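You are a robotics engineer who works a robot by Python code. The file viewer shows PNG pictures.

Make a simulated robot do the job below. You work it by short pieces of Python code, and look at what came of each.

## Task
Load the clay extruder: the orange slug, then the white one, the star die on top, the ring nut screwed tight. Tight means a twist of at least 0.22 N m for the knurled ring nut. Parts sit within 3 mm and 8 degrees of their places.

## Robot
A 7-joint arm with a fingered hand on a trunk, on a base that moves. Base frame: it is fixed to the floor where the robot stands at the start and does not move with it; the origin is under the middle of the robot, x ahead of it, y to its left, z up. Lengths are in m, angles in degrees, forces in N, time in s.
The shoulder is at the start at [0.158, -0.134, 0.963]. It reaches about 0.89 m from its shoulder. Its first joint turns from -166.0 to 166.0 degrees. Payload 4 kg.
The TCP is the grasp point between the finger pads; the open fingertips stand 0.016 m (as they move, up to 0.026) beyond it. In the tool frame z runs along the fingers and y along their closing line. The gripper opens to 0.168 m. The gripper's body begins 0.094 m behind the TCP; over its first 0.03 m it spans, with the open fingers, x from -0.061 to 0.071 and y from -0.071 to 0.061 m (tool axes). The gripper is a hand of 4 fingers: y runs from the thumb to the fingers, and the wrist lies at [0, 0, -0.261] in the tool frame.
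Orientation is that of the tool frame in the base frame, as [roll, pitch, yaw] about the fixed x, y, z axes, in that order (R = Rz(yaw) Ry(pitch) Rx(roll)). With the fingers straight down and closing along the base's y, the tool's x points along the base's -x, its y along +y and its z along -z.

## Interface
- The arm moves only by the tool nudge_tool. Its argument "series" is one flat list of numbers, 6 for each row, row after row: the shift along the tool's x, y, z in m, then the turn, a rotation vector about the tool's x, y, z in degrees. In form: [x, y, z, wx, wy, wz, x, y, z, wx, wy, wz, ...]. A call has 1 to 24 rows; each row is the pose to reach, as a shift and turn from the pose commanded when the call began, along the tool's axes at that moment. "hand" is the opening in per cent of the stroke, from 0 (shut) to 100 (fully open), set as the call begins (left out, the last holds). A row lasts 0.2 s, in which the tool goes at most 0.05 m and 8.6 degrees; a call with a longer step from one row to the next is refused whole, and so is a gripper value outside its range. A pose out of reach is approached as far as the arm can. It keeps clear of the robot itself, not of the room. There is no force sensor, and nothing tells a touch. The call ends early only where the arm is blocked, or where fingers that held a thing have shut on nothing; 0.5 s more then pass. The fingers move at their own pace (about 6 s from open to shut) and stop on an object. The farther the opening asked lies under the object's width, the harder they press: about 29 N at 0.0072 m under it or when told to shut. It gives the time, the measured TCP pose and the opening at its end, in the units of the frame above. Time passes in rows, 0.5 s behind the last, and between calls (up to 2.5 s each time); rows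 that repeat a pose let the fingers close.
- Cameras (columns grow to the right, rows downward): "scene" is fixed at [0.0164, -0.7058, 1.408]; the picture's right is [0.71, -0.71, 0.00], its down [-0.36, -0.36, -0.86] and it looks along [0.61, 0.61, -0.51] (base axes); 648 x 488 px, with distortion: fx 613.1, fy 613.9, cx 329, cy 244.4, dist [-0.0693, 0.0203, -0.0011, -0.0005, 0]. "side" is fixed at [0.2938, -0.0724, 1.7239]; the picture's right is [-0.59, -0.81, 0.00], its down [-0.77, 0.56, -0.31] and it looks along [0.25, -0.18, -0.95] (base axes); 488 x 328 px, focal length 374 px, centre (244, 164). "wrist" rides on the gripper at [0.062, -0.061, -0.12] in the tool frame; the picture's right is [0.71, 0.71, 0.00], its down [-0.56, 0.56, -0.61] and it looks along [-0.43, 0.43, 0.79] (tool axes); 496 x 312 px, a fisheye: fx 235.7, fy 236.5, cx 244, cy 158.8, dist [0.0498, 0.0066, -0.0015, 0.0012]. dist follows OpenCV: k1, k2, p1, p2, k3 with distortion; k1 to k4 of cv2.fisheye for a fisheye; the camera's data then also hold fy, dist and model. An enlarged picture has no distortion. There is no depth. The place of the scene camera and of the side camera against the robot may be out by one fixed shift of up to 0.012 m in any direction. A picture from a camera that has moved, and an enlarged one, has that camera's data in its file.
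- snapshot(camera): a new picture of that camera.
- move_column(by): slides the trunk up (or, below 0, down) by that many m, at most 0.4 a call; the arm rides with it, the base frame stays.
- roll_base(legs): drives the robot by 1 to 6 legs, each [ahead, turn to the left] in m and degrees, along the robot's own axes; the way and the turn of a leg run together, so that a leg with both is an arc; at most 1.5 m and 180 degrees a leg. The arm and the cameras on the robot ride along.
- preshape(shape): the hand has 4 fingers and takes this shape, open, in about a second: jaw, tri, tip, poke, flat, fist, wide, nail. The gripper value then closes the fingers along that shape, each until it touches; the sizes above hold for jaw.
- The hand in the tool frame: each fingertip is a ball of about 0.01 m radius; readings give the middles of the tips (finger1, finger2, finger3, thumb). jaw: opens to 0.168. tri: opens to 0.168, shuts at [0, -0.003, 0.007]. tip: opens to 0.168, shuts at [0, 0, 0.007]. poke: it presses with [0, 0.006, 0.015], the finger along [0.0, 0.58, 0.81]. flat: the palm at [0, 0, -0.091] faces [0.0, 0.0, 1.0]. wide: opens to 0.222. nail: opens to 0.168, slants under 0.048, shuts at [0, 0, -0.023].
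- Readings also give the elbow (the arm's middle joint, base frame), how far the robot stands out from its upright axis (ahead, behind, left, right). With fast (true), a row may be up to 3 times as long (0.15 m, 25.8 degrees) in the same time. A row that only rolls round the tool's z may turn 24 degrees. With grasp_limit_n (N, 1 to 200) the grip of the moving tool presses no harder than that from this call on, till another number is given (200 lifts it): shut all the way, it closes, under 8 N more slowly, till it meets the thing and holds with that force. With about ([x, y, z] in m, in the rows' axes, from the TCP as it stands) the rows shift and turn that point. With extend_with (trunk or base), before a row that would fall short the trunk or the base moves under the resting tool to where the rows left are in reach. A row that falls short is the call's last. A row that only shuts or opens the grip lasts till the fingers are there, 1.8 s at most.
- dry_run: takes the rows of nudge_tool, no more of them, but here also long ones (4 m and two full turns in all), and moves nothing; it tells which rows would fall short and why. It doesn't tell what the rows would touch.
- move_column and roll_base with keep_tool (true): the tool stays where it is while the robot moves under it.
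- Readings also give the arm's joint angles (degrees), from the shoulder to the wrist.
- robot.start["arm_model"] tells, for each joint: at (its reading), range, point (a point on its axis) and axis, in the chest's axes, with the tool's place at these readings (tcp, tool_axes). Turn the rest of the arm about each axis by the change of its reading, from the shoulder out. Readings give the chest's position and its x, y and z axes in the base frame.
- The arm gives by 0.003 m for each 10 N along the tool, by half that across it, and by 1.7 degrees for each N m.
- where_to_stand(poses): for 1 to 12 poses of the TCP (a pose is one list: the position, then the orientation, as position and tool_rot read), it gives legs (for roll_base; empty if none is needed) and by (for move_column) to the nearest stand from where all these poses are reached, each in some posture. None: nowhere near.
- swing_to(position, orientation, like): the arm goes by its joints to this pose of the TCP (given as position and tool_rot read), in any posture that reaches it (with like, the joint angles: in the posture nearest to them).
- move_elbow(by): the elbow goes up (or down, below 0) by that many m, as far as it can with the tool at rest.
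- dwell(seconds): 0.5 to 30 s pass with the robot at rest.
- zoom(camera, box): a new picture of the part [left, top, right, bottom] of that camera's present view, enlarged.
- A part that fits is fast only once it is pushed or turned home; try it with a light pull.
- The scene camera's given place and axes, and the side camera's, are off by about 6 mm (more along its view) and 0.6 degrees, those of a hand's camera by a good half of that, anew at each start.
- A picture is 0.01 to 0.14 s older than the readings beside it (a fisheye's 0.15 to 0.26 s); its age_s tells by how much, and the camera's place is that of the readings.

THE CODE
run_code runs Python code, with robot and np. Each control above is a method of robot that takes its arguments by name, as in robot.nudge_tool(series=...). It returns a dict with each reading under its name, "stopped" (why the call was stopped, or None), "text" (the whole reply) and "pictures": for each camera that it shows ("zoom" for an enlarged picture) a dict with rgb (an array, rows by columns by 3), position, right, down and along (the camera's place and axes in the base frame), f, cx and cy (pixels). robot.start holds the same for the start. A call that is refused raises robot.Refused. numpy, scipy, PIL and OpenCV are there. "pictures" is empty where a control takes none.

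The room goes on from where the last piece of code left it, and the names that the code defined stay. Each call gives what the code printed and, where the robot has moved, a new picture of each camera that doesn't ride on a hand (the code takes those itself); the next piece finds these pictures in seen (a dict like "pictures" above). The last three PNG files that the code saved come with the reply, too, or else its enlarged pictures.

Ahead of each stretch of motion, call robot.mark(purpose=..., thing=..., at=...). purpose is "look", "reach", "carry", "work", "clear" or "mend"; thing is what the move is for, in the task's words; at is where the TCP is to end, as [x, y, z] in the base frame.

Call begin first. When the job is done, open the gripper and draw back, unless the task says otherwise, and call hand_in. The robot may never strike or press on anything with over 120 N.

Request:
begin()

```text
The code runs in /workdir/runs/start0.
clock: 0.0
position: [0.386, -0.0285, 1.0813]
tool_rot: [179.9, 0.1, -179.9]
opening: 0.1677
shape: jaw
fingertips: [[0.0924, 0.0, 0.0069], [-0.0001, 0.0932, 0.007], [-0.093, 0.0, 0.0067], [0.0001, -0.0927, 0.0069]]
joint angles: [53.6, -71.1, -14.4, 104.3, -25.8, 90.1, -46.7]
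elbow: [0.1338, -0.1441, 1.3068]
trunk travel left (down, up): [-0.527, 0.063]
robot x, y, heading: [0.0015, -0.0009, 0.2]
stands out: [0.491, 0.255, 0.267, 0.267]
chest position: [0.0001, -0.0002, 1.0446]
chest axes: [[1.0, 0.0, 0.0], [0.0, 1.0, 0.0], [0.0, 0.0, 1.0]]
at 0 s; pictures: scene, side
```

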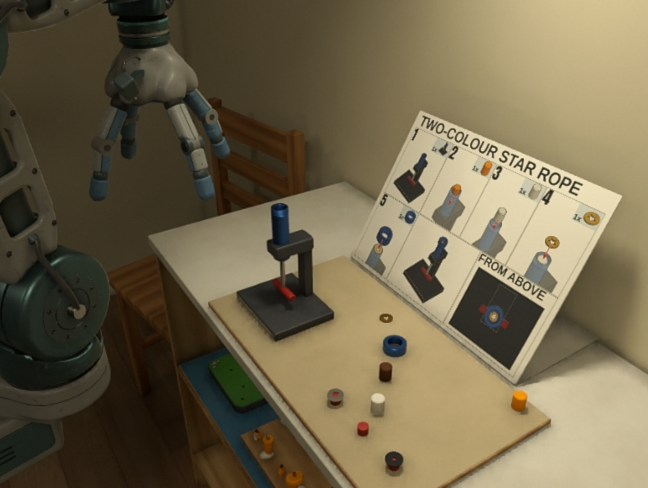

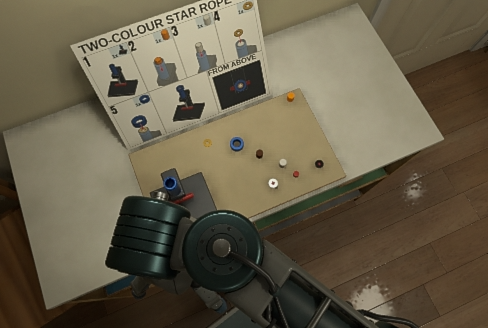

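```python
import json
print({k:v for k,v in robot.start.items() if k not in ('pictures',)})
for k,p in robot.start['pictures'].items():
    print(k,{a:b for a,b in p.items() if a!='rgb'})
from PIL import Image
def save(p,name):
    Image.fromarray(np.asarray(p['rgb']).astype(np.uint8)).save(name)
z1=robot.zoom(camera='scene',box=[340,100,640,390]);save(z1['pictures']['zoom'],'a.png')
z2=robot.zoom(camera='scene',box=[220,190,360,350]);save(z2['pictures']['zoom'],'b.png')
z3=robot.zoom(camera='scene',box=[310,300,450,480]);save(z3['pictures']['zoom'],'c.png')
print({a:b for a,b in z1['pictures']['zoom'].items() if a!='rgb'}, z1['pictures']['zoom']['rgb'].shape)
```

```text
{'stopped': None, 'text': 'clock: 0.0\nposition: [0.386, -0.0285, 1.0813]\ntool_rot: [179.9, 0.1, -179.9]\nopening: 0.1677\nshape: jaw\nfingertips: [[0.0924, 0.0, 0.0069], [-0.0001, 0.0932, 0.007], [-0.093, 0.0, 0.0067], [0.0001, -0.0927, 0.0069]]\njoint angles: [53.6, -71.1, -14.4, 104.3, -25.8, 90.1, -46.7]\nelbow: [0.1338, -0.1441, 1.3068]\ntrunk travel left (down, up): [-0.527, 0.063]\nrobot x, y, heading: [0.0015, -0.0009, 0.2]\nstands out: [0.491, 0.255, 0.267, 0.267]\nchest position: [0.0001, -0.0002, 1.0446]\nchest axes: [[1.0, 0.0, 0.0], [0.0, 1.0, 0.0], [0.0, 0.0, 1.0]]', 'clock': 0.0, 'position': [0.386, -0.0285, 1.0813], 'tool_rot': [179.9, 0.1, -179.9], 'opening': 0.1677, 'shape': 'jaw', 'fingertips': [[0.0924, 0.0, 0.0069], [-0.0001, 0.0932, 0.007], [-0.093, 0.0, 0.0067], [0.0001, -0.0927, 0.0069]], 'joint angles': [53.6, -71.1, -14.4, 104.3, -25.8, 90.1, -46.7], 'elbow': [0.1338, -0.1441, 1.3068], 'trunk travel left (down, up)': [-0.527, 0.063], 'robot x, y, heading': [0.0015, -0.0009, 0.2], 'stands out': [0.491, 0.255, 0.267, 0.267], 'chest position': [0.0001, -0.0002, 1.0446], 'chest axes':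 [[1.0, 0.0, 0.0], [0.0, 1.0, 0.0], [0.0, 0.0, 1.0]], 'arm_model': {'at': [53.62, -71.12, -14.41, 104.27, -25.81, 90.13, -46.68], 'range': [[-164.0, 164.0], [-135.0, 135.0], [-84.0, 118.0], [2.0, 147.0], [-84.0, 84.0], [-115.0, 115.0], [-172.0, 172.0]], 'point': [[0.06, 0.0, -0.1597], [0.1585, -0.1336, -0.0797], [0.1585, -0.1336, 0.0001], [0.1294, -0.1428, 0.263], [0.3311, -0.0792, 0.2995], [0.3856, -0.0278, 0.2996], [0.3856, -0.0279, 0.2296]], 'axis': [[0.0, 0.0, -1.0], [0.0, 0.0, -1.0], [-0.3008, 0.9537, 0.0], [-0.3008, 0.9537, 0.0], [0.0022, 0.0007, -1.0], [-0.686, 0.7276, -0.001], [0.0006, -0.0009, -1.0]], 'slides': [False, False, False, False, False, False, False], 'tcp': [0.3857, -0.028, 0.0389], 'tool_axes': [[-1.0, 0.0001, -0.0006], [0.0001, 1.0, -0.0009], [0.0006, -0.0009, -1.0]]}}
scene {'position': array([ 0.0164, -0.7058,  1.408 ]), 'right': array([ 0.709 , -0.7052,  0.    ]), 'down': array([-0.3601, -0.362 , -0.8598]), 'along': array([ 0.6064,  0.6096, -0.5106]), 'f': 613.1, 'cx': 329.0, 'cy': 244.4, 'fy': 613.9, 'dist': array([-0.0693,  0.0203, -0.0011, -0.0005,  0.    ]), 'model': 'radial', 'age_s': 0.032}
wrist {'position': array([ 0.3232, -0.0895,  1.2005]), 'right': array([-0.7074,  0.7068, -0.0017]), 'down': array([0.5571, 0.559 , 0.6142]), 'along': array([ 0.435 ,  0.4334, -0.7892]), 'f': 235.7, 'cx': 244.0, 'cy': 158.8, 'fy': 236.5, 'dist': array([ 0.0498,  0.0066, -0.0015,  0.0012]), 'model': 'fisheye', 'age_s': 0.194}
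side {'position': array([ 0.2938, -0.0724,  1.7239]), 'right': array([-0.5885, -0.8085,  0.    ]), 'down': array([-0.7697,  0.5602, -0.3063]), 'along': array([ 0.2477, -0.1802, -0.9519]), 'f': 374.5, 'cx': 244.0, 'cy': 164.0, 'age_s': 0.032}
{'position': array([ 0.0164, -0.7058,  1.408 ]), 'right': array([ 0.709 , -0.7052,  0.    ]), 'down': array([-0.3601, -0.362 , -0.8598]), 'along': array([ 0.6064,  0.6096, -0.5106]), 'f': 1010.7, 'cx': 85.7, 'cy': 242.2, 'age_s': 0.032} (488, 648, 3)
at 0 s; pictures: a.png, b.png, c.png
```

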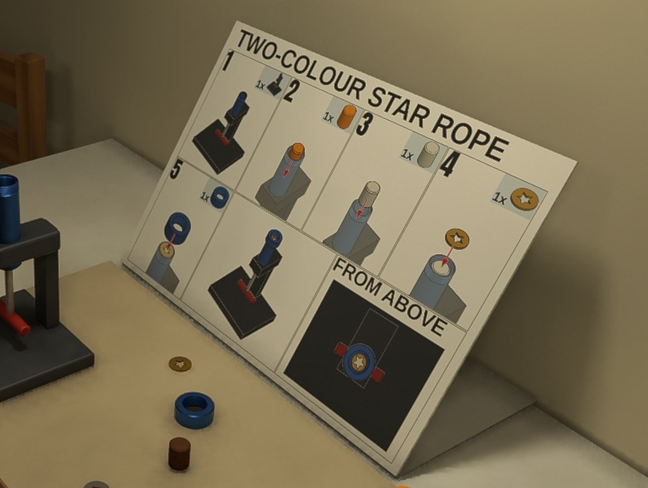

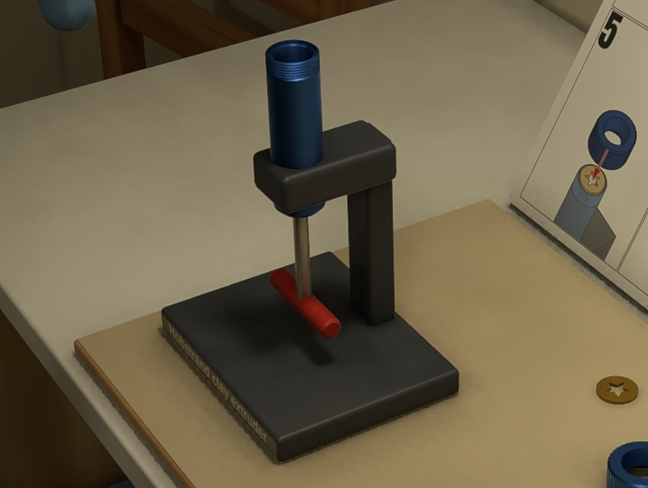

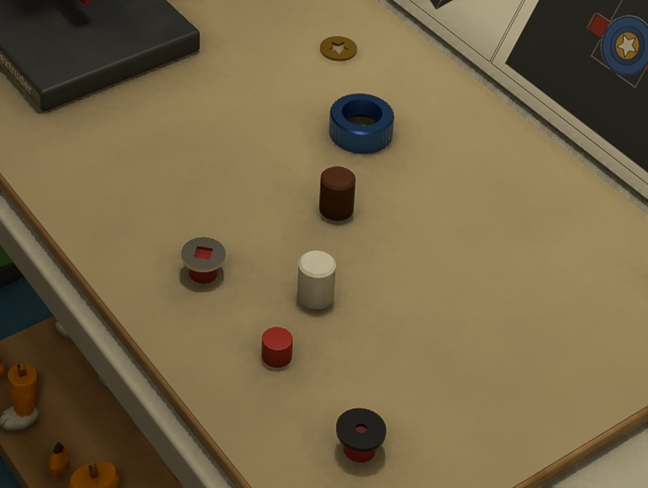

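```python
def Z(cam,box,name=None):
    p=robot.zoom(camera=cam,box=box)['pictures']['zoom']
    if name: save(p,name)
    return p
a=Z('scene',[440,250,560,370],'a.png')
b=Z('scene',[355,200,475,310],'b.png')
c=Z('scene',[430,150,610,300],'c.png')
```

```text
at 0 s; pictures: a.png, b.png, c.png
```

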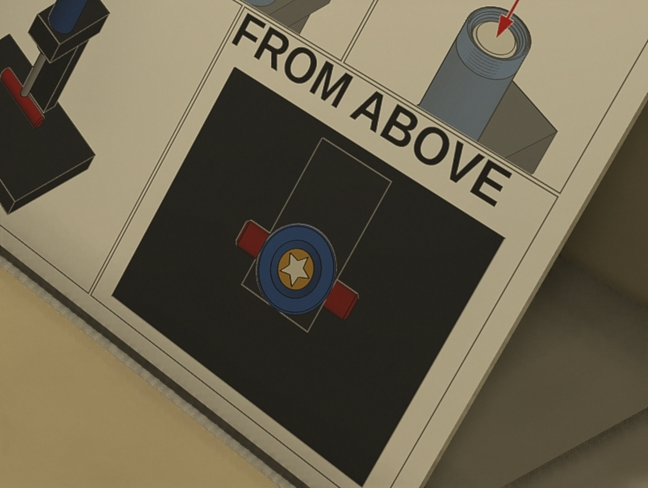

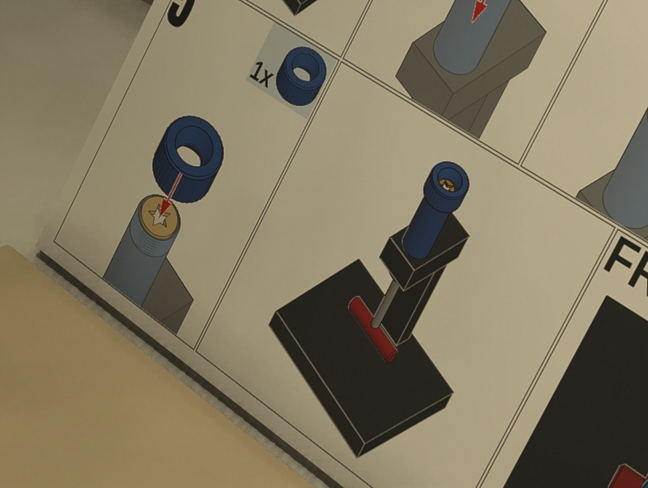

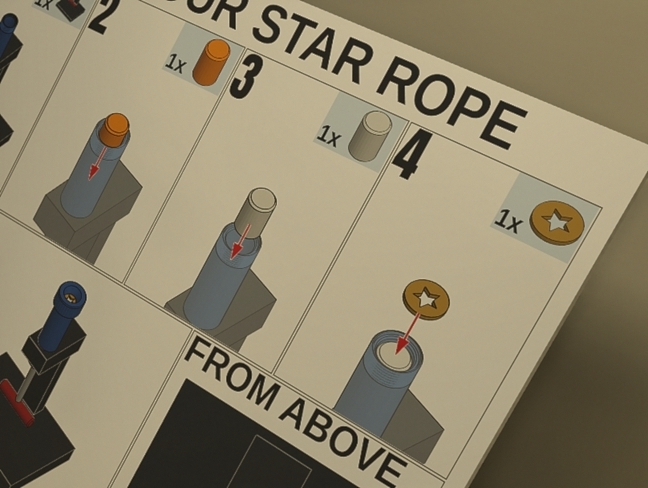

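```python
a=Z('side',[130,120,260,220],'a.png')
b=Z('side',[220,80,350,210],'b.png')
w=robot.snapshot(camera='wrist')['pictures']['wrist'];save(w,'c.png')
```

```text
at 0 s; pictures: a.png, b.png, c.png
```

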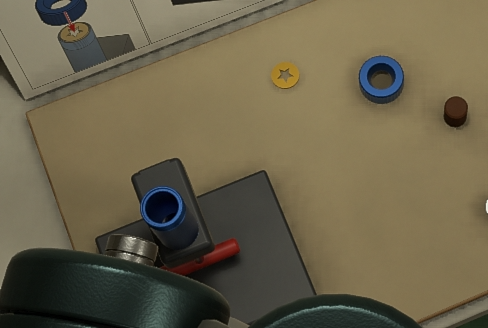

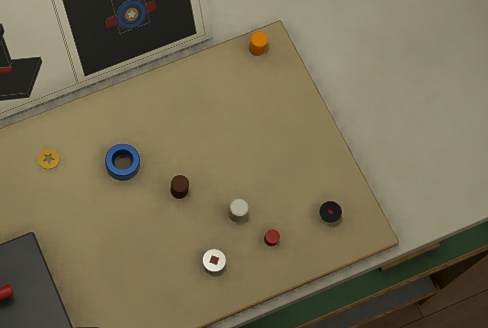

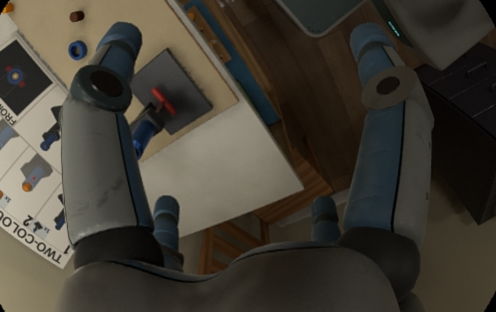

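```python
import cv2
from scipy.spatial.transform import Rotation as Rot
from scipy.optimize import least_squares
def ray(p,u,v):
    K=np.array([[p['f'],0,p['cx']],[0,p.get('fy',p['f']),p['cy']],[0,0,1.]])
    pt=np.array([[[u,v]]],float)
    if p.get('model')=='fisheye': x,y=cv2.fisheye.undistortPoints(pt,K,np.array(p['dist'],float))[0,0]
    elif p.get('dist') is not None: x,y=cv2.undistortPoints(pt,K,np.array(p['dist'],float))[0,0]
    else: x,y=(u-p['cx'])/p['f'],(v-p['cy'])/p.get('fy',p['f'])
    d=x*np.array(p['right'])+y*np.array(p['down'])+np.array(p['along'])
    return np.array(p['position'],float),d/np.linalg.norm(d)
def proj(p,X):
    X=np.atleast_2d(X)-np.array(p['position'])
    c=np.stack([X@np.array(p['right']),X@np.array(p['down']),X@np.array(p['along'])],1)
    K=np.array([[p['f'],0,p['cx']],[0,p.get('fy',p['f']),p['cy']],[0,0,1.]])
    if p.get('model')=='fisheye': return cv2.fisheye.projectPoints(c[None],np.zeros(3),np.zeros(3),K,np.array(p['dist'],float))[0].reshape(-1,2)
    d=p.get('dist'); d=np.zeros(5) if d is None else np.array(d,float)
    return cv2.projectPoints(c,np.zeros(3),np.zeros(3),K,d)[0].reshape(-1,2)
def tri(*rs):
    A=np.zeros((3,3));b=np.zeros(3)
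    for o,d in rs:
        M=np.eye(3)-np.outer(d,d);A+=M;b+=M@o
    X=np.linalg.solve(A,b)
    return X,[np.linalg.norm(np.cross(X-o,d)) for o,d in rs]
def onz(p,u,v,z):
    o,d=ray(p,u,v);return o+d*(z-o[2])/d[2]
def up(p,name,s=2,box=None):
    im=Image.fromarray(np.asarray(p['rgb']).astype(np.uint8))
    if box: im=im.crop(box)
    im.resize((int(im.width*s),int(im.height*s)),Image.BICUBIC).save(name)
def ZC(cam,u,v,k=6):
    W,H={'scene':(648,488),'side':(488,328),'wrist':(496,312)}[cam]
    w,h=W/k/2,H/k/2
    u=min(max(u,w),W-w);v=min(max(v,h),H-h)
    return Z(cam,[u-w,v-h,u+w,v+h])
np.set_printoptions(precision=4,suppress=True)
sb=ZC('scene',282,225,8);db=ZC('side',171,183,8)
up(sb,'a.png',1.5);up(db,'b.png',2)
for p in (sb,db): print(p['f'],p['cx'],p['cy'],p['rgb'].shape)
```

```text
4897.4 699.8 398.5 (488, 648, 3)
2995.9 828.0 12.0 (328, 488, 3)
at 0 s; pictures: a.png, b.png
```

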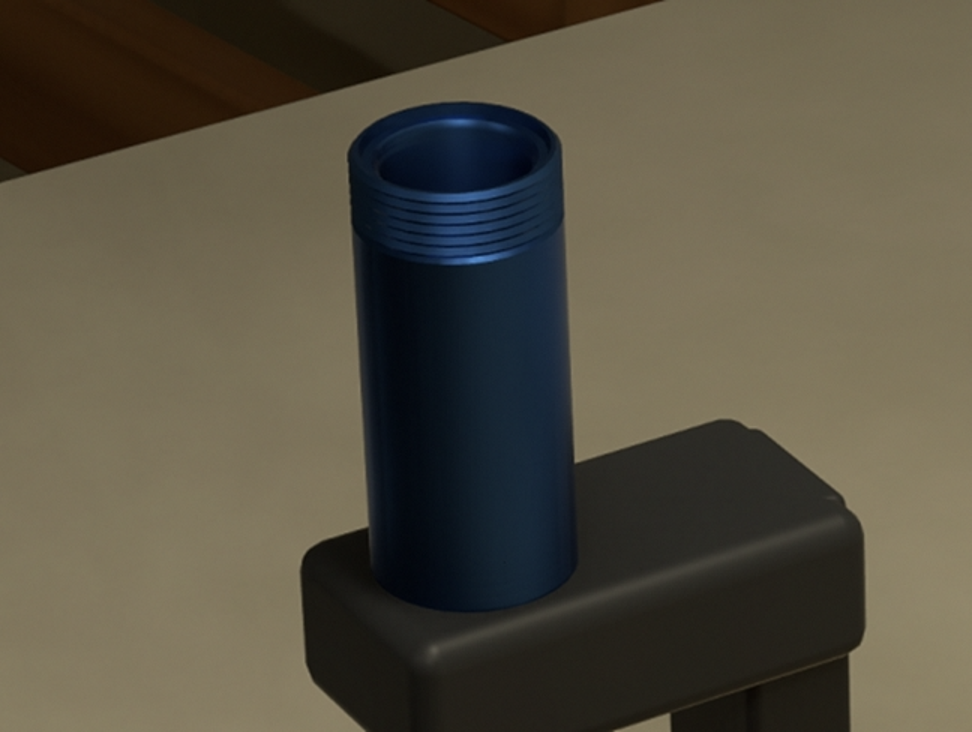

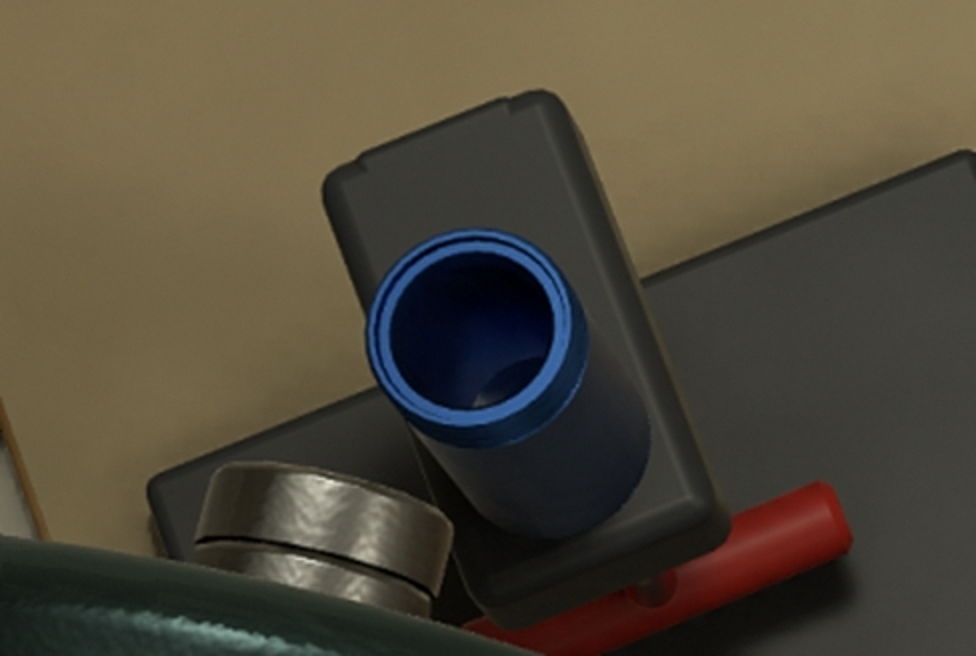

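```python
S={};D={}
for n,(a,b) in dict(die=((386,318),(207,143)),nut=((394,346),(237,144)),white=((377,404),(283,163)),orange=((519,400),(291,97)),post=((363,429),(296,174)),sq=((335,397),(273,183)),blk=((394,461),(319,163))).items():
    S[n]=ZC('scene',*a,12);D[n]=ZC('side',*b,12)
def pair(n):
    A=np.asarray(S[n]['rgb']);B=np.asarray(D[n]['rgb'])
    im=np.zeros((488,648+488,3),np.uint8);im[:,:648]=A;im[:328,648:]=B
    return im
Image.fromarray(np.vstack([pair('die'),pair('nut')])).save('a.png')
Image.fromarray(np.vstack([pair('white'),pair('orange')])).save('b.png')
Image.fromarray(np.vstack([pair('sq'),pair('blk')])).save('c.png')
```

```text
at 0 s; pictures: a.png, b.png, c.png
```

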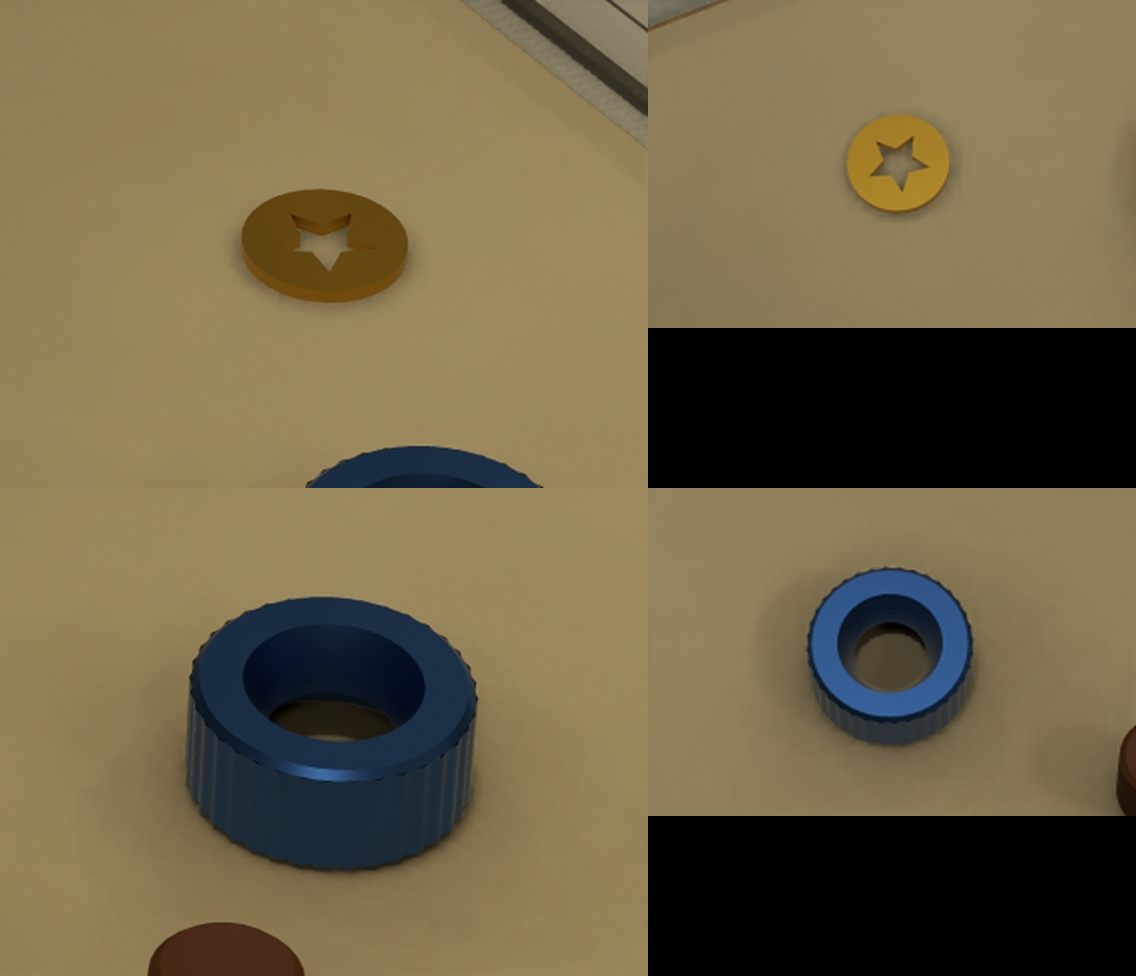

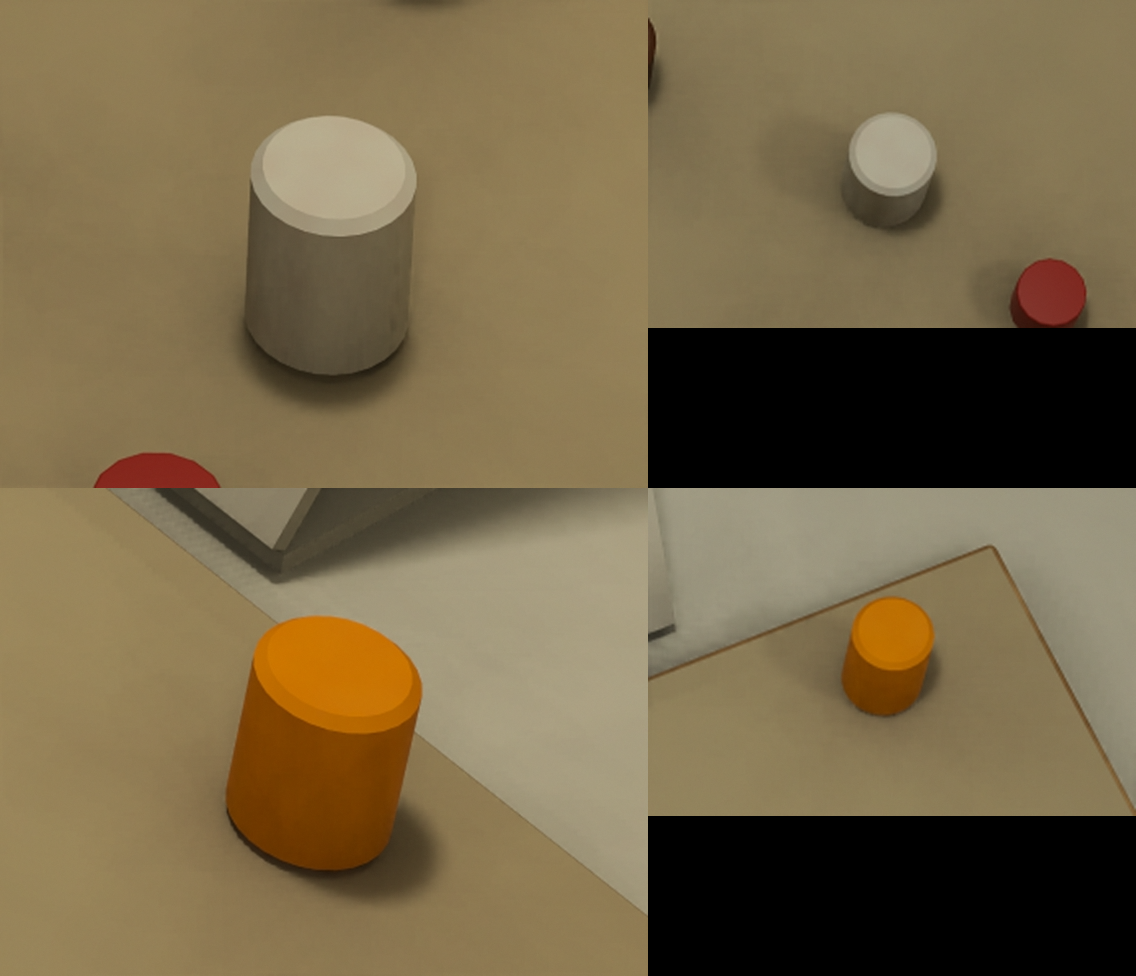

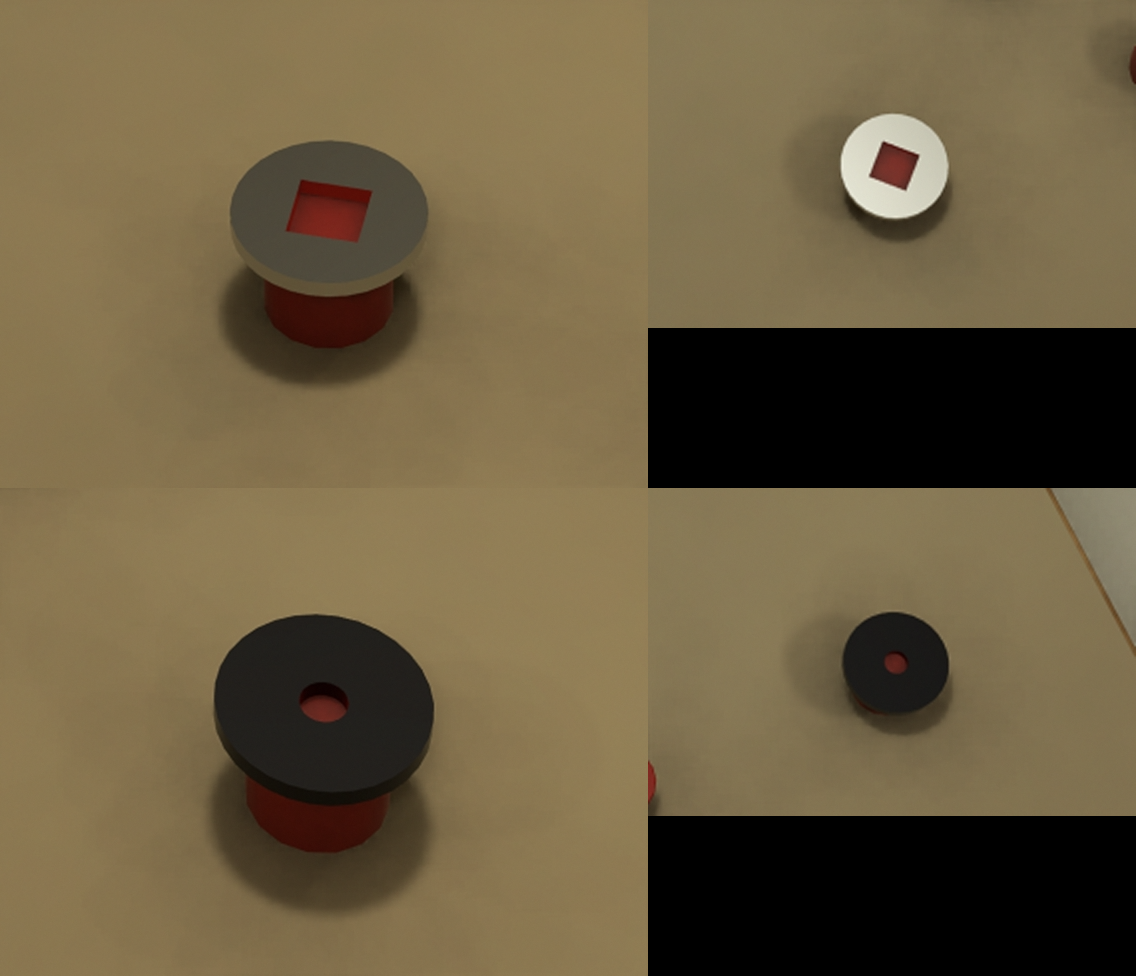

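```python
S['bar']=sb;D['bar']=db
px=dict(die=((324.5,240),(898-648,161.5),167,103),nut=((334,683-488),(890-648,642-488),288,166),white=((334,167),(893-648,151),166,88),orange=((339.5,667-488),(893.5-648,630-488),168,84),
 sq=((329,212),(894.5-648,165.5),198,107),blk=((324,703-488),(896-648,662-488),219,106),bar=((455/1.5,150/1.5),(470/2,327/2),214/1.5,208/2))
P0={}
for n,(a,b,wa,wb) in px.items():
    X,e=tri(ray(S[n],*a),ray(D[n],*b));P0[n]=X
    da=(X-S[n]['position'])@S[n]['along'];dbb=(X-D[n]['position'])@D[n]['along']
    print(n,X,np.round(e,4),'dia',round(wa*da/S[n]['f'],4),round(wb*dbb/D[n]['f'],4))
```

```text
die [ 0.6421 -0.2059  0.7957] [0.0022 0.0022] dia 0.0227 0.0228
nut [ 0.5913 -0.2655  0.8096] [0.0026 0.0026] dia 0.0365 0.0362
white [ 0.4782 -0.3295  0.8181] [0.0032 0.0032] dia 0.0187 0.0187
orange [ 0.6146 -0.4633  0.8202] [0.0034 0.0034] dia 0.0192 0.0189
sq [ 0.4506 -0.2776  0.8073] [0.0032 0.0032] dia 0.0227 0.0226
blk [ 0.4219 -0.4049  0.8081] [0.0039 0.0039] dia 0.0227 0.0228
bar [ 0.5442 -0.0669  0.983 ] [0.0015 0.0015] dia 0.027 0.0266
at 0 s; pictures: none, as the robot has not moved
```

```python
h0=Z('scene',[70,90,250,225]);up(h0,'a.png',1.6)
w0=robot.snapshot(camera='wrist')['pictures']['wrist'];up(w0,'b.png',2.2)
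w0z=Z('wrist',[110,40,250,170]);up(w0z,'c.png',2.2)
print({a:b for a,b in w0z.items() if a!='rgb'})
print({a:b for a,b in w0.items() if a!='rgb'})
```

```text
{'position': array([ 0.3232, -0.0895,  1.2005]), 'right': array([-0.7074,  0.7068, -0.0017]), 'down': array([0.5571, 0.559 , 0.6142]), 'along': array([ 0.435 ,  0.4334, -0.7892]), 'f': 700.7, 'cx': 476.5, 'cy': 440.2, 'age_s': 0.194}
{'position': array([ 0.3232, -0.0895,  1.2005]), 'right': array([-0.7074,  0.7068, -0.0017]), 'down': array([0.5571, 0.559 , 0.6142]), 'along': array([ 0.435 ,  0.4334, -0.7892]), 'f': 235.7, 'cx': 244.0, 'cy': 158.8, 'fy': 236.5, 'dist': array([ 0.0498,  0.0066, -0.0015,  0.0012]), 'model': 'fisheye', 'age_s': 0.194}
at 0 s; pictures: a.png, b.png, c.png
```

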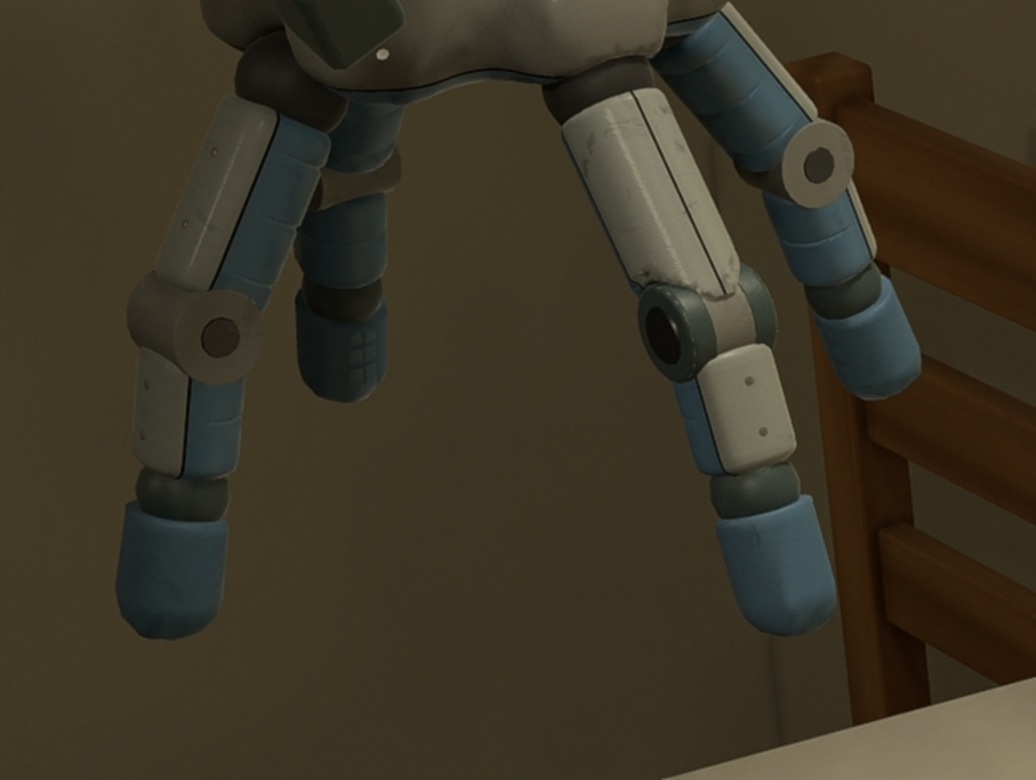

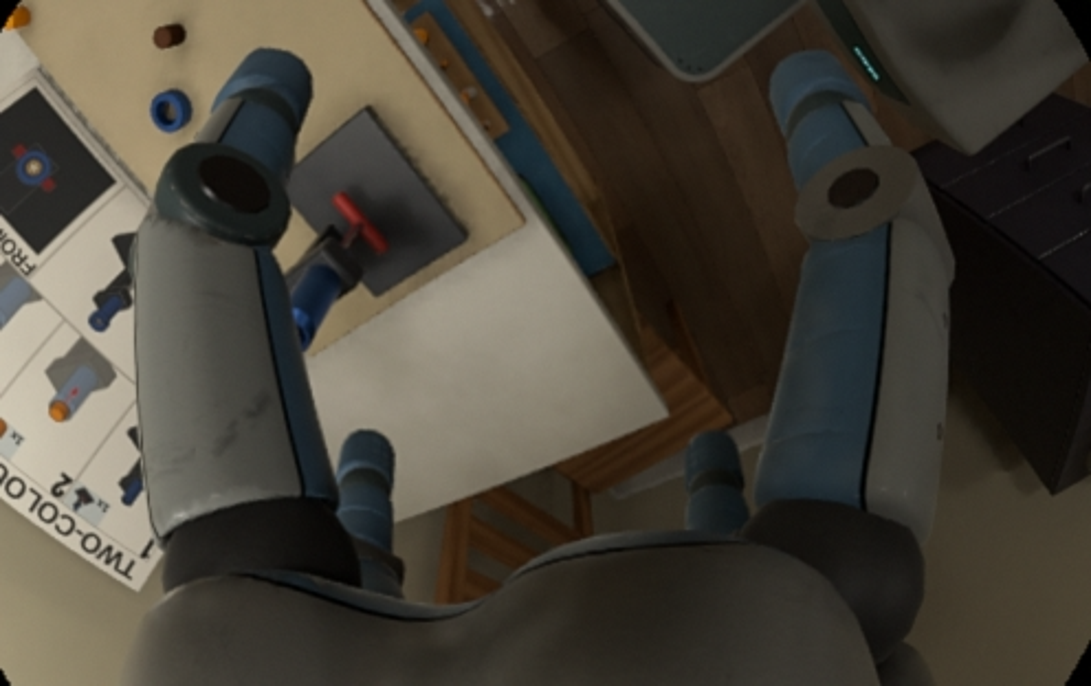

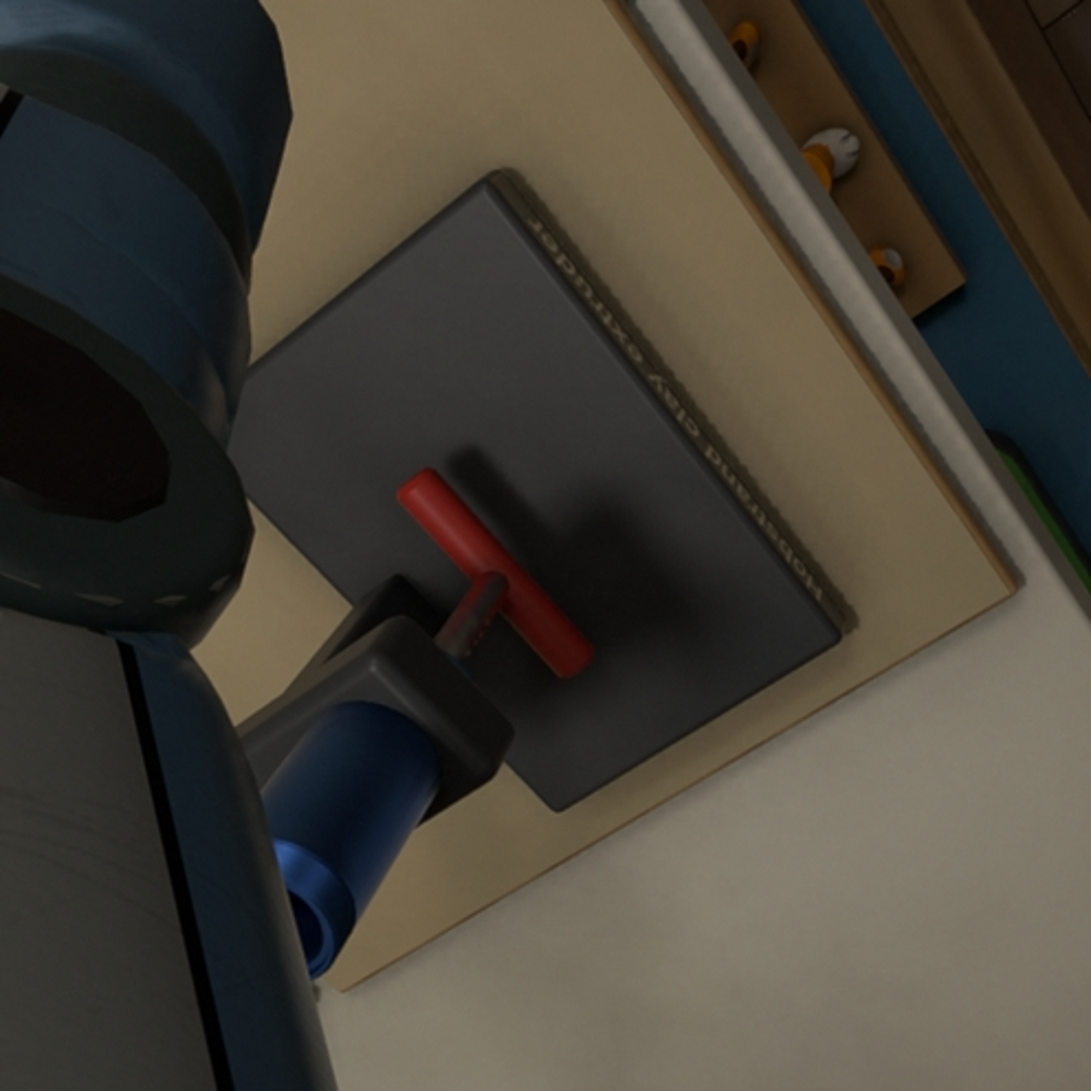

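```python
def tile(ps,name,s=1,cols=3,grid=True):
    ims=[]
    for p in ps:
        a=np.asarray(p['rgb']).astype(np.uint8);h,w=a.shape[:2]
        c=a[h//2-150:h//2+150,w//2-150:w//2+150].copy()
        c=np.clip(c.astype(float)*1.4,0,255).astype(np.uint8)
        c[:,0]=255;c[0,:]=255
        ims.append(c)
    while len(ims)%cols: ims.append(np.zeros((300,300,3),np.uint8))
    im=np.vstack([np.hstack(ims[i:i+cols]) for i in range(0,len(ims),cols)])
    Image.fromarray(im).save(name)
def untile(p,u,v):
    h,w=p['rgb'].shape[:2]
    return (u%300+w//2-150,v%300+h//2-150)
Ls={n:ZC('scene',*uv,8) for n,uv in dict(mA=(209,302),mB=(347,256),mC=(551,422),tA=(148,236),tB=(344,182),bTL=(421,111),bTR=(622,196),bBR=(516,383),bBL=(352,259)).items()}
Ld={n:ZC('side',*uv,8) for n,uv in dict(mB=(130,153),mC=(300,89),mD=(345,178),tA=(45,308),tB=(3,131),bTL=(72,44),bBR=(271,96),tC=(358,3),tD=(443,139)).items()}
Lw={n:ZC('wrist',*uv,8) for n,uv in dict(mA=(238,101),mB=(142,162),tA=(304,188),nut=(77,50),bTL=(63,268),orange=(8,8)).items()}
tile(Ls.values(),'a.png');tile(Ld.values(),'b.png');tile(Lw.values(),'c.png')
print([p['rgb'].shape for p in Lw.values()])
```

```text
[(496, 496, 3), (496, 496, 3), (496, 496, 3), (496, 496, 3), (496, 496, 3), (496, 496, 3)]
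at 0 s; pictures: a.png, b.png, c.png
```

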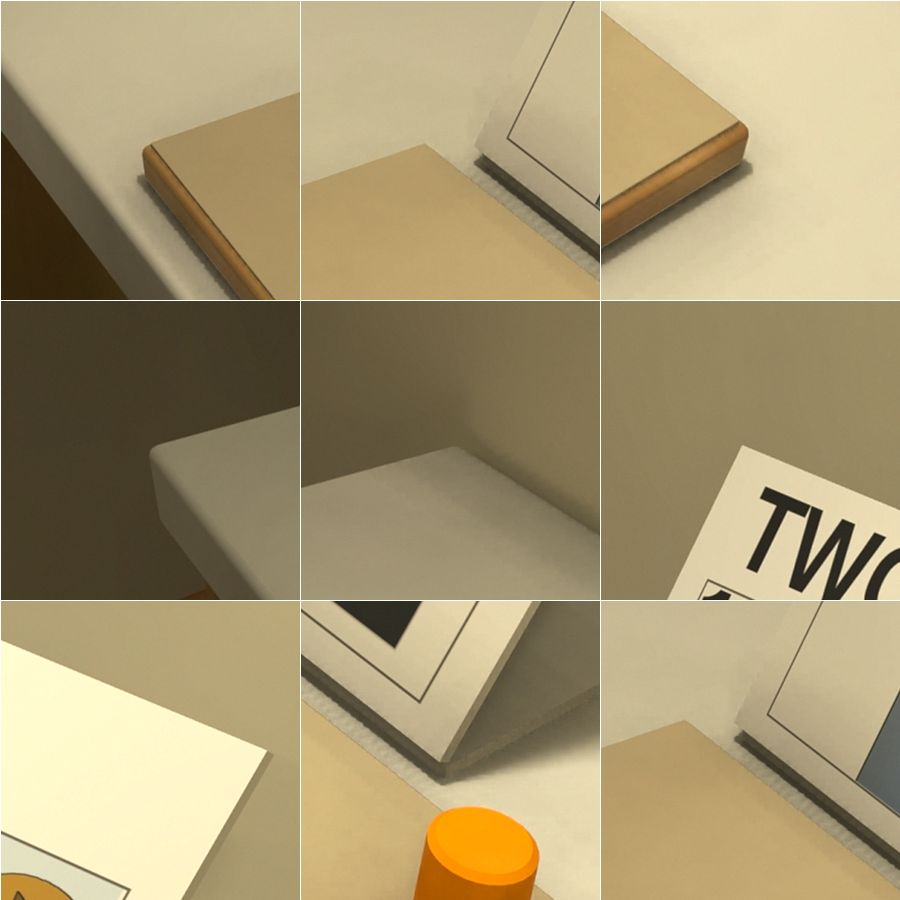

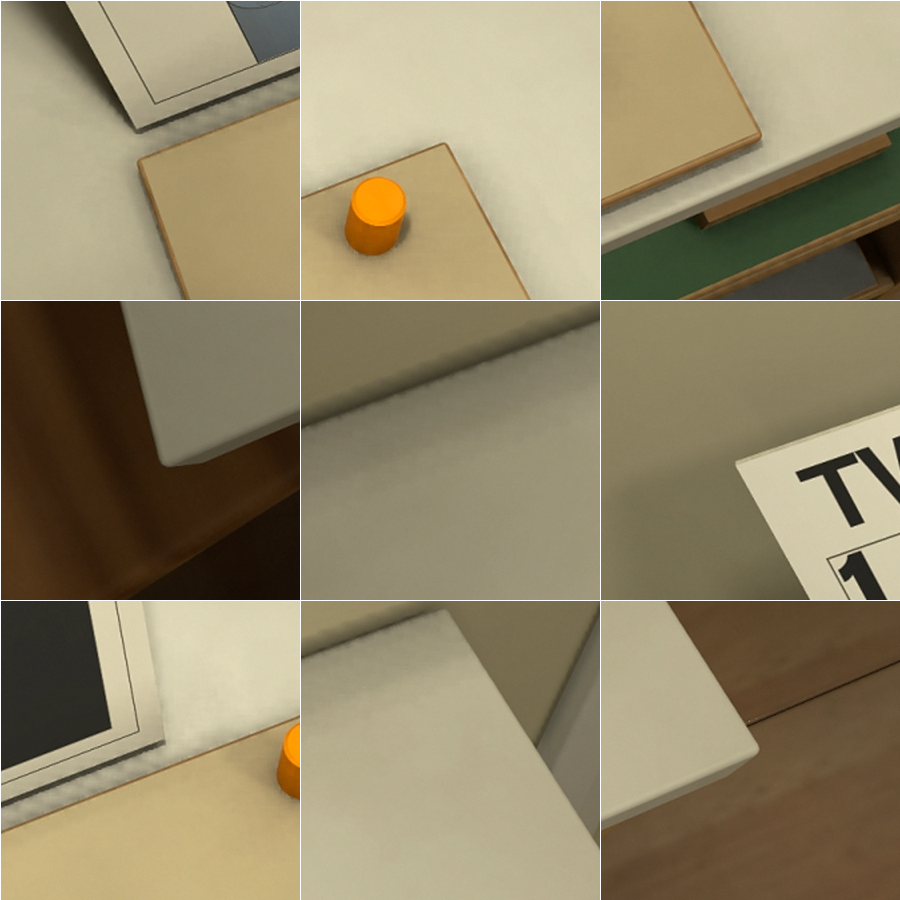

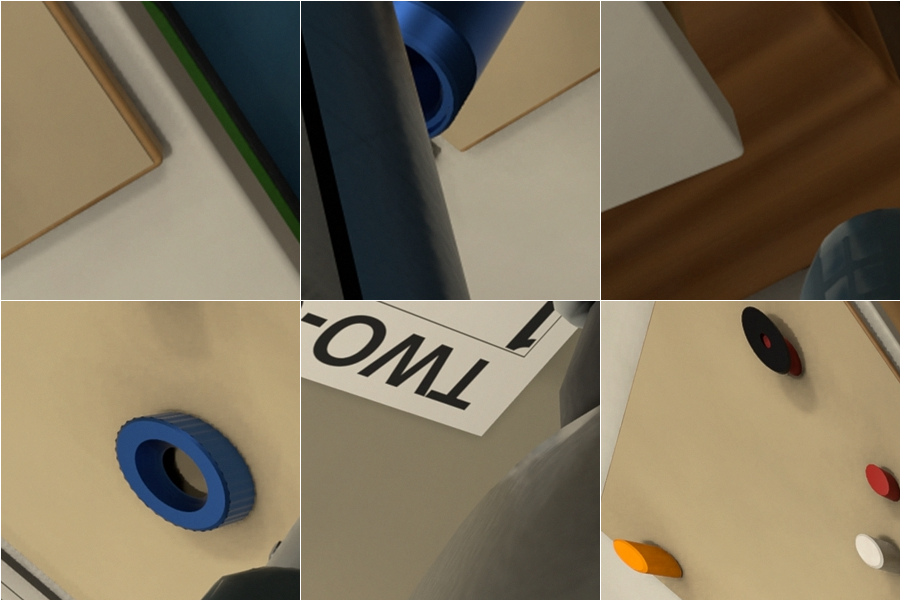

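```python
def meta(p): return {a:b for a,b in p.items() if a!='rgb'}
def RR(r): return Rot.from_euler('xyz',r['tool_rot'],degrees=True).as_matrix()
OBS=[];KNOWN={}
def add(cam,p,name,uv,sig=0.0004):
    o,d=ray(p,*uv)
    A=np.array([p['right'],p['down'],p['along']]);U,_,Vt=np.linalg.svd(A);A2=U@Vt
    OBS.append(dict(cam=cam,o=o,A=A2,dc=A2@d,name=name,sig=sig))
for n,(a,b,_,_) in px.items(): add('scene',S[n],n,a,0.0002);add('side',D[n],n,b,0.0003)
for n,k,uv in [('mA','mA',(152,145)),('mB','mB',(425,144)),('fBL','mB',(508,138)),('mC','mC',(739,122)),('tA','tA',(154,449)),('bTL','bTL',(742,446)),('fTL','bTL',(708,580)),('bBR','bBR',(441,762)),('fBR','bBR',(420,701)),('kBR','bBR',(396,648))]: add('scene',Ls[k],n,untile(Ls[k],*uv),0.001 if n=='tA' else 0.0004)
for n,k,uv in [('mB','mB',(143,162)),('fBL','mB',(155,103)),('mC','mC',(444,145)),('tA','tA',(165,461)),('bTL','bTL',(737,466)),('fTL','bTL',(828,559)),('bBR','bBR',(164,740)),('fBR','bBR',(139,731)),('kBR','bBR',(112,727))]: add('side',Ld[k],n,untile(Ld[k],*uv),0.001 if n=='tA' else 0.0005)
for n,k,uv in [('mA','mA',(154,160)),('mB','mB',(463,149)),('tA','tA',(741,154)),('nut','nut',(171,474)),('bTL','bTL',(482,436)),('fTL','bTL',(524,357)),('orange','orange',(629,556)),('blk','orange',(766,341)),('white','orange',(868,551))]: add('wrist',Lw[k],n,untile(Lw[k],*uv),0.001 if n=='tA' or k=='orange' else 0.0005)
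r0=robot.start
def tipsW(r): return np.array(r['position'])+np.array(r['fingertips'])@RR(r).T
for i,(X,a,b) in enumerate(zip(tipsW(r0),[(168,590),(342,360),(878,358),(783,586)],[(810,88),(713,455),(367,455),(272,88)])):
    KNOWN[f't0_{i}']=X;add('scene',h0,f't0_{i}',np.array(a)/1.6,0.0012);add('wrist',w0,f't0_{i}',np.array(b)/2.2,0.0015)
CAMS=['scene','side','wrist']
FLAT=[['mA','mB','mC'],['white','orange'],['sq','blk'],['fBL','fBR']]
def BA(verbose=True):
    global CAL,PT
    names=sorted({o['name'] for o in OBS if o['name'] not in KNOWN})
    names=[n for n in names if sum(o['name']==n for o in OBS)>1]
    obs=[o for o in OBS if o['name'] in names or o['name'] in KNOWN]
    X0=[tri(*[(o['o'],o['A'].T@o['dc']) for o in obs if o['name']==n])[0] for n in names]
    def unpack(x):
        return {c:(x[6*i:6*i+3],x[6*i+3:6*i+6]) for i,c in enumerate(CAMS)},{**KNOWN,**{n:x[18+3*i:21+3*i] for i,n in enumerate(names)}}
    def res(x):
        cal,pt=unpack(x);r=[]
        Rm={c:Rot.from_rotvec(cal[c][1]).as_matrix() for c in CAMS}
        for o in obs:
            oo=o['o']+o['A'].T@cal[o['cam']][0];d=o['A'].T@Rm[o['cam']]@o['dc']
            r+=list(np.cross(pt[o['name']]-oo,d)/o['sig'])
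        for c,st,sr in (('scene',0.008,0.5),('side',0.008,0.5),('wrist',0.0025,0.3)):
            r+=list(cal[c][0]/st)+list(cal[c][1]/np.radians(sr))
        for g in FLAT:
            for n in g[1:]: r.append((pt[n][2]-pt[g[0]][2])/0.0003)
        return np.array(r)
    s=least_squares(res,np.r_[np.zeros(18),np.ravel(X0)],x_scale=0.001)
    CAL,PT=unpack(s.x);sd=np.sqrt(np.diag(np.linalg.inv(s.jac.T@s.jac)))
    if verbose:
        print('cost',s.cost,len(obs))
        for c in CAMS: print(c,CAL[c][0]*1000,np.degrees(CAL[c][1]))
        for i,n in enumerate(names): print(n,PT[n],np.round(sd[18+3*i:21+3*i]*1000,1))
        for i,o in enumerate(obs):
            e=np.linalg.norm(s.fun[3*i:3*i+3])
            if e>2: print('out',o['cam'],o['name'],round(e*o['sig']*1000,2))
def cor(cam,p):
    q=dict(p);A=np.array([p['right'],p['down'],p['along']]);U,_,Vt=np.linalg.svd(A);A=U@Vt
    q['position']=np.array(p['position'])+A.T@CAL[cam][0]
    B=(A.T@Rot.from_rotvec(CAL[cam][1]).as_matrix()).T
    q['right'],q['down'],q['along']=B
    return q
BA()
print(onz(cor('scene',Ls['bTR']),*untile(Ls['bTR'],267,751),PT['bTL'][2]))
```

```text
cost 10.42388882022062 50
scene [-1.3238  9.0686  3.8645] [0.14   0.1572 0.3077]
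side [ 2.0216 -0.9712 11.1171] [ 0.1457  0.0306 -0.2856]
wrist [-2.0154  2.944   4.4081] [-0.1973 -0.0972 -0.1265]
bBR [ 0.6578 -0.438   0.7836] [2.9 2.4 2.7]
bTL [ 0.8951 -0.0617  1.0432] [3.9 1.9 1.5]
bar [ 0.5442 -0.0715  0.9779] [1.8 1.4 1.4]
blk [ 0.4228 -0.4077  0.8027] [1.7 2.  2.4]
die [ 0.6421 -0.2095  0.7904] [2.5 1.4 2.5]
fBL [ 0.7502 -0.0387  0.7901] [3.2 1.8 2.6]
fBR [ 0.6627 -0.4301  0.7901] [2.9 2.3 2.6]
fTL [ 0.8782 -0.0673  1.0168] [3.8 1.9 1.6]
kBR [ 0.6673 -0.4217  0.7948] [2.9 2.3 2.6]
mA [0.4678 0.035  0.7882] [1.4 1.6 2.5]
mB [ 0.7359 -0.0248  0.7882] [3.1 1.8 2.6]
mC [ 0.6284 -0.5077  0.7882] [2.8 2.7 2.5]
nut [ 0.5915 -0.2689  0.8041] [2.2 1.5 2.4]
orange [ 0.6161 -0.4658  0.8126] [2.6 2.4 2.4]
sq [ 0.451  -0.2811  0.8027] [1.6 1.5 2.4]
tA [0.5222 0.325  0.7776] [2.4 3.7 3.2]
white [ 0.4789 -0.3326  0.8127] [1.7 1.7 2.4]
[ 0.8038 -0.4708  1.0432]
at 0 s; pictures: none, as the robot has not moved
```

```python
def rect(p,O,ex,ey,half,n=600):
    g=(np.arange(n)-(n-1)/2)*2*half/n
    X=O+g[None,:,None]*ex+(-g)[:,None,None]*ey
    uv=proj(p,X.reshape(-1,3)).reshape(n,n,2).astype(np.float32)
    return cv2.remap(np.asarray(p['rgb']).astype(np.uint8),uv[...,0]-0.5,uv[...,1]-0.5,cv2.INTER_CUBIC)
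ex=PT['fBR']-PT['fBL'];ex/=np.linalg.norm(ex);ey=PT['fTL']-PT['fBL'];ey-=ex*(ex@ey);ey/=np.linalg.norm(ey);nb=np.cross(ex,ey)
pa=cor('scene',ZC('scene',494,312,8))
o,d=ray(cor('scene',robot.start['pictures']['scene']),494,316);O=o+d*((PT['fBL']-o)@nb)/(d@nb)
A=rect(pa,O,ex,ey,0.04)
fw=PT['mB']-PT['mA'];fw[2]=0;fw/=np.linalg.norm(fw);rt=np.array([fw[1],-fw[0],0])
B=rect(cor('scene',S['die']),PT['die'],rt,fw,0.016)
C=rect(cor('side',db),PT['bar']-[0,0,0.062],rt,fw,0.06)
Image.fromarray(np.hstack([A,B,C])).save('a.png')
print(np.degrees(np.arctan2(fw[1],fw[0])))
```

```text
-12.56668613877504
at 0 s; pictures: a.png
```

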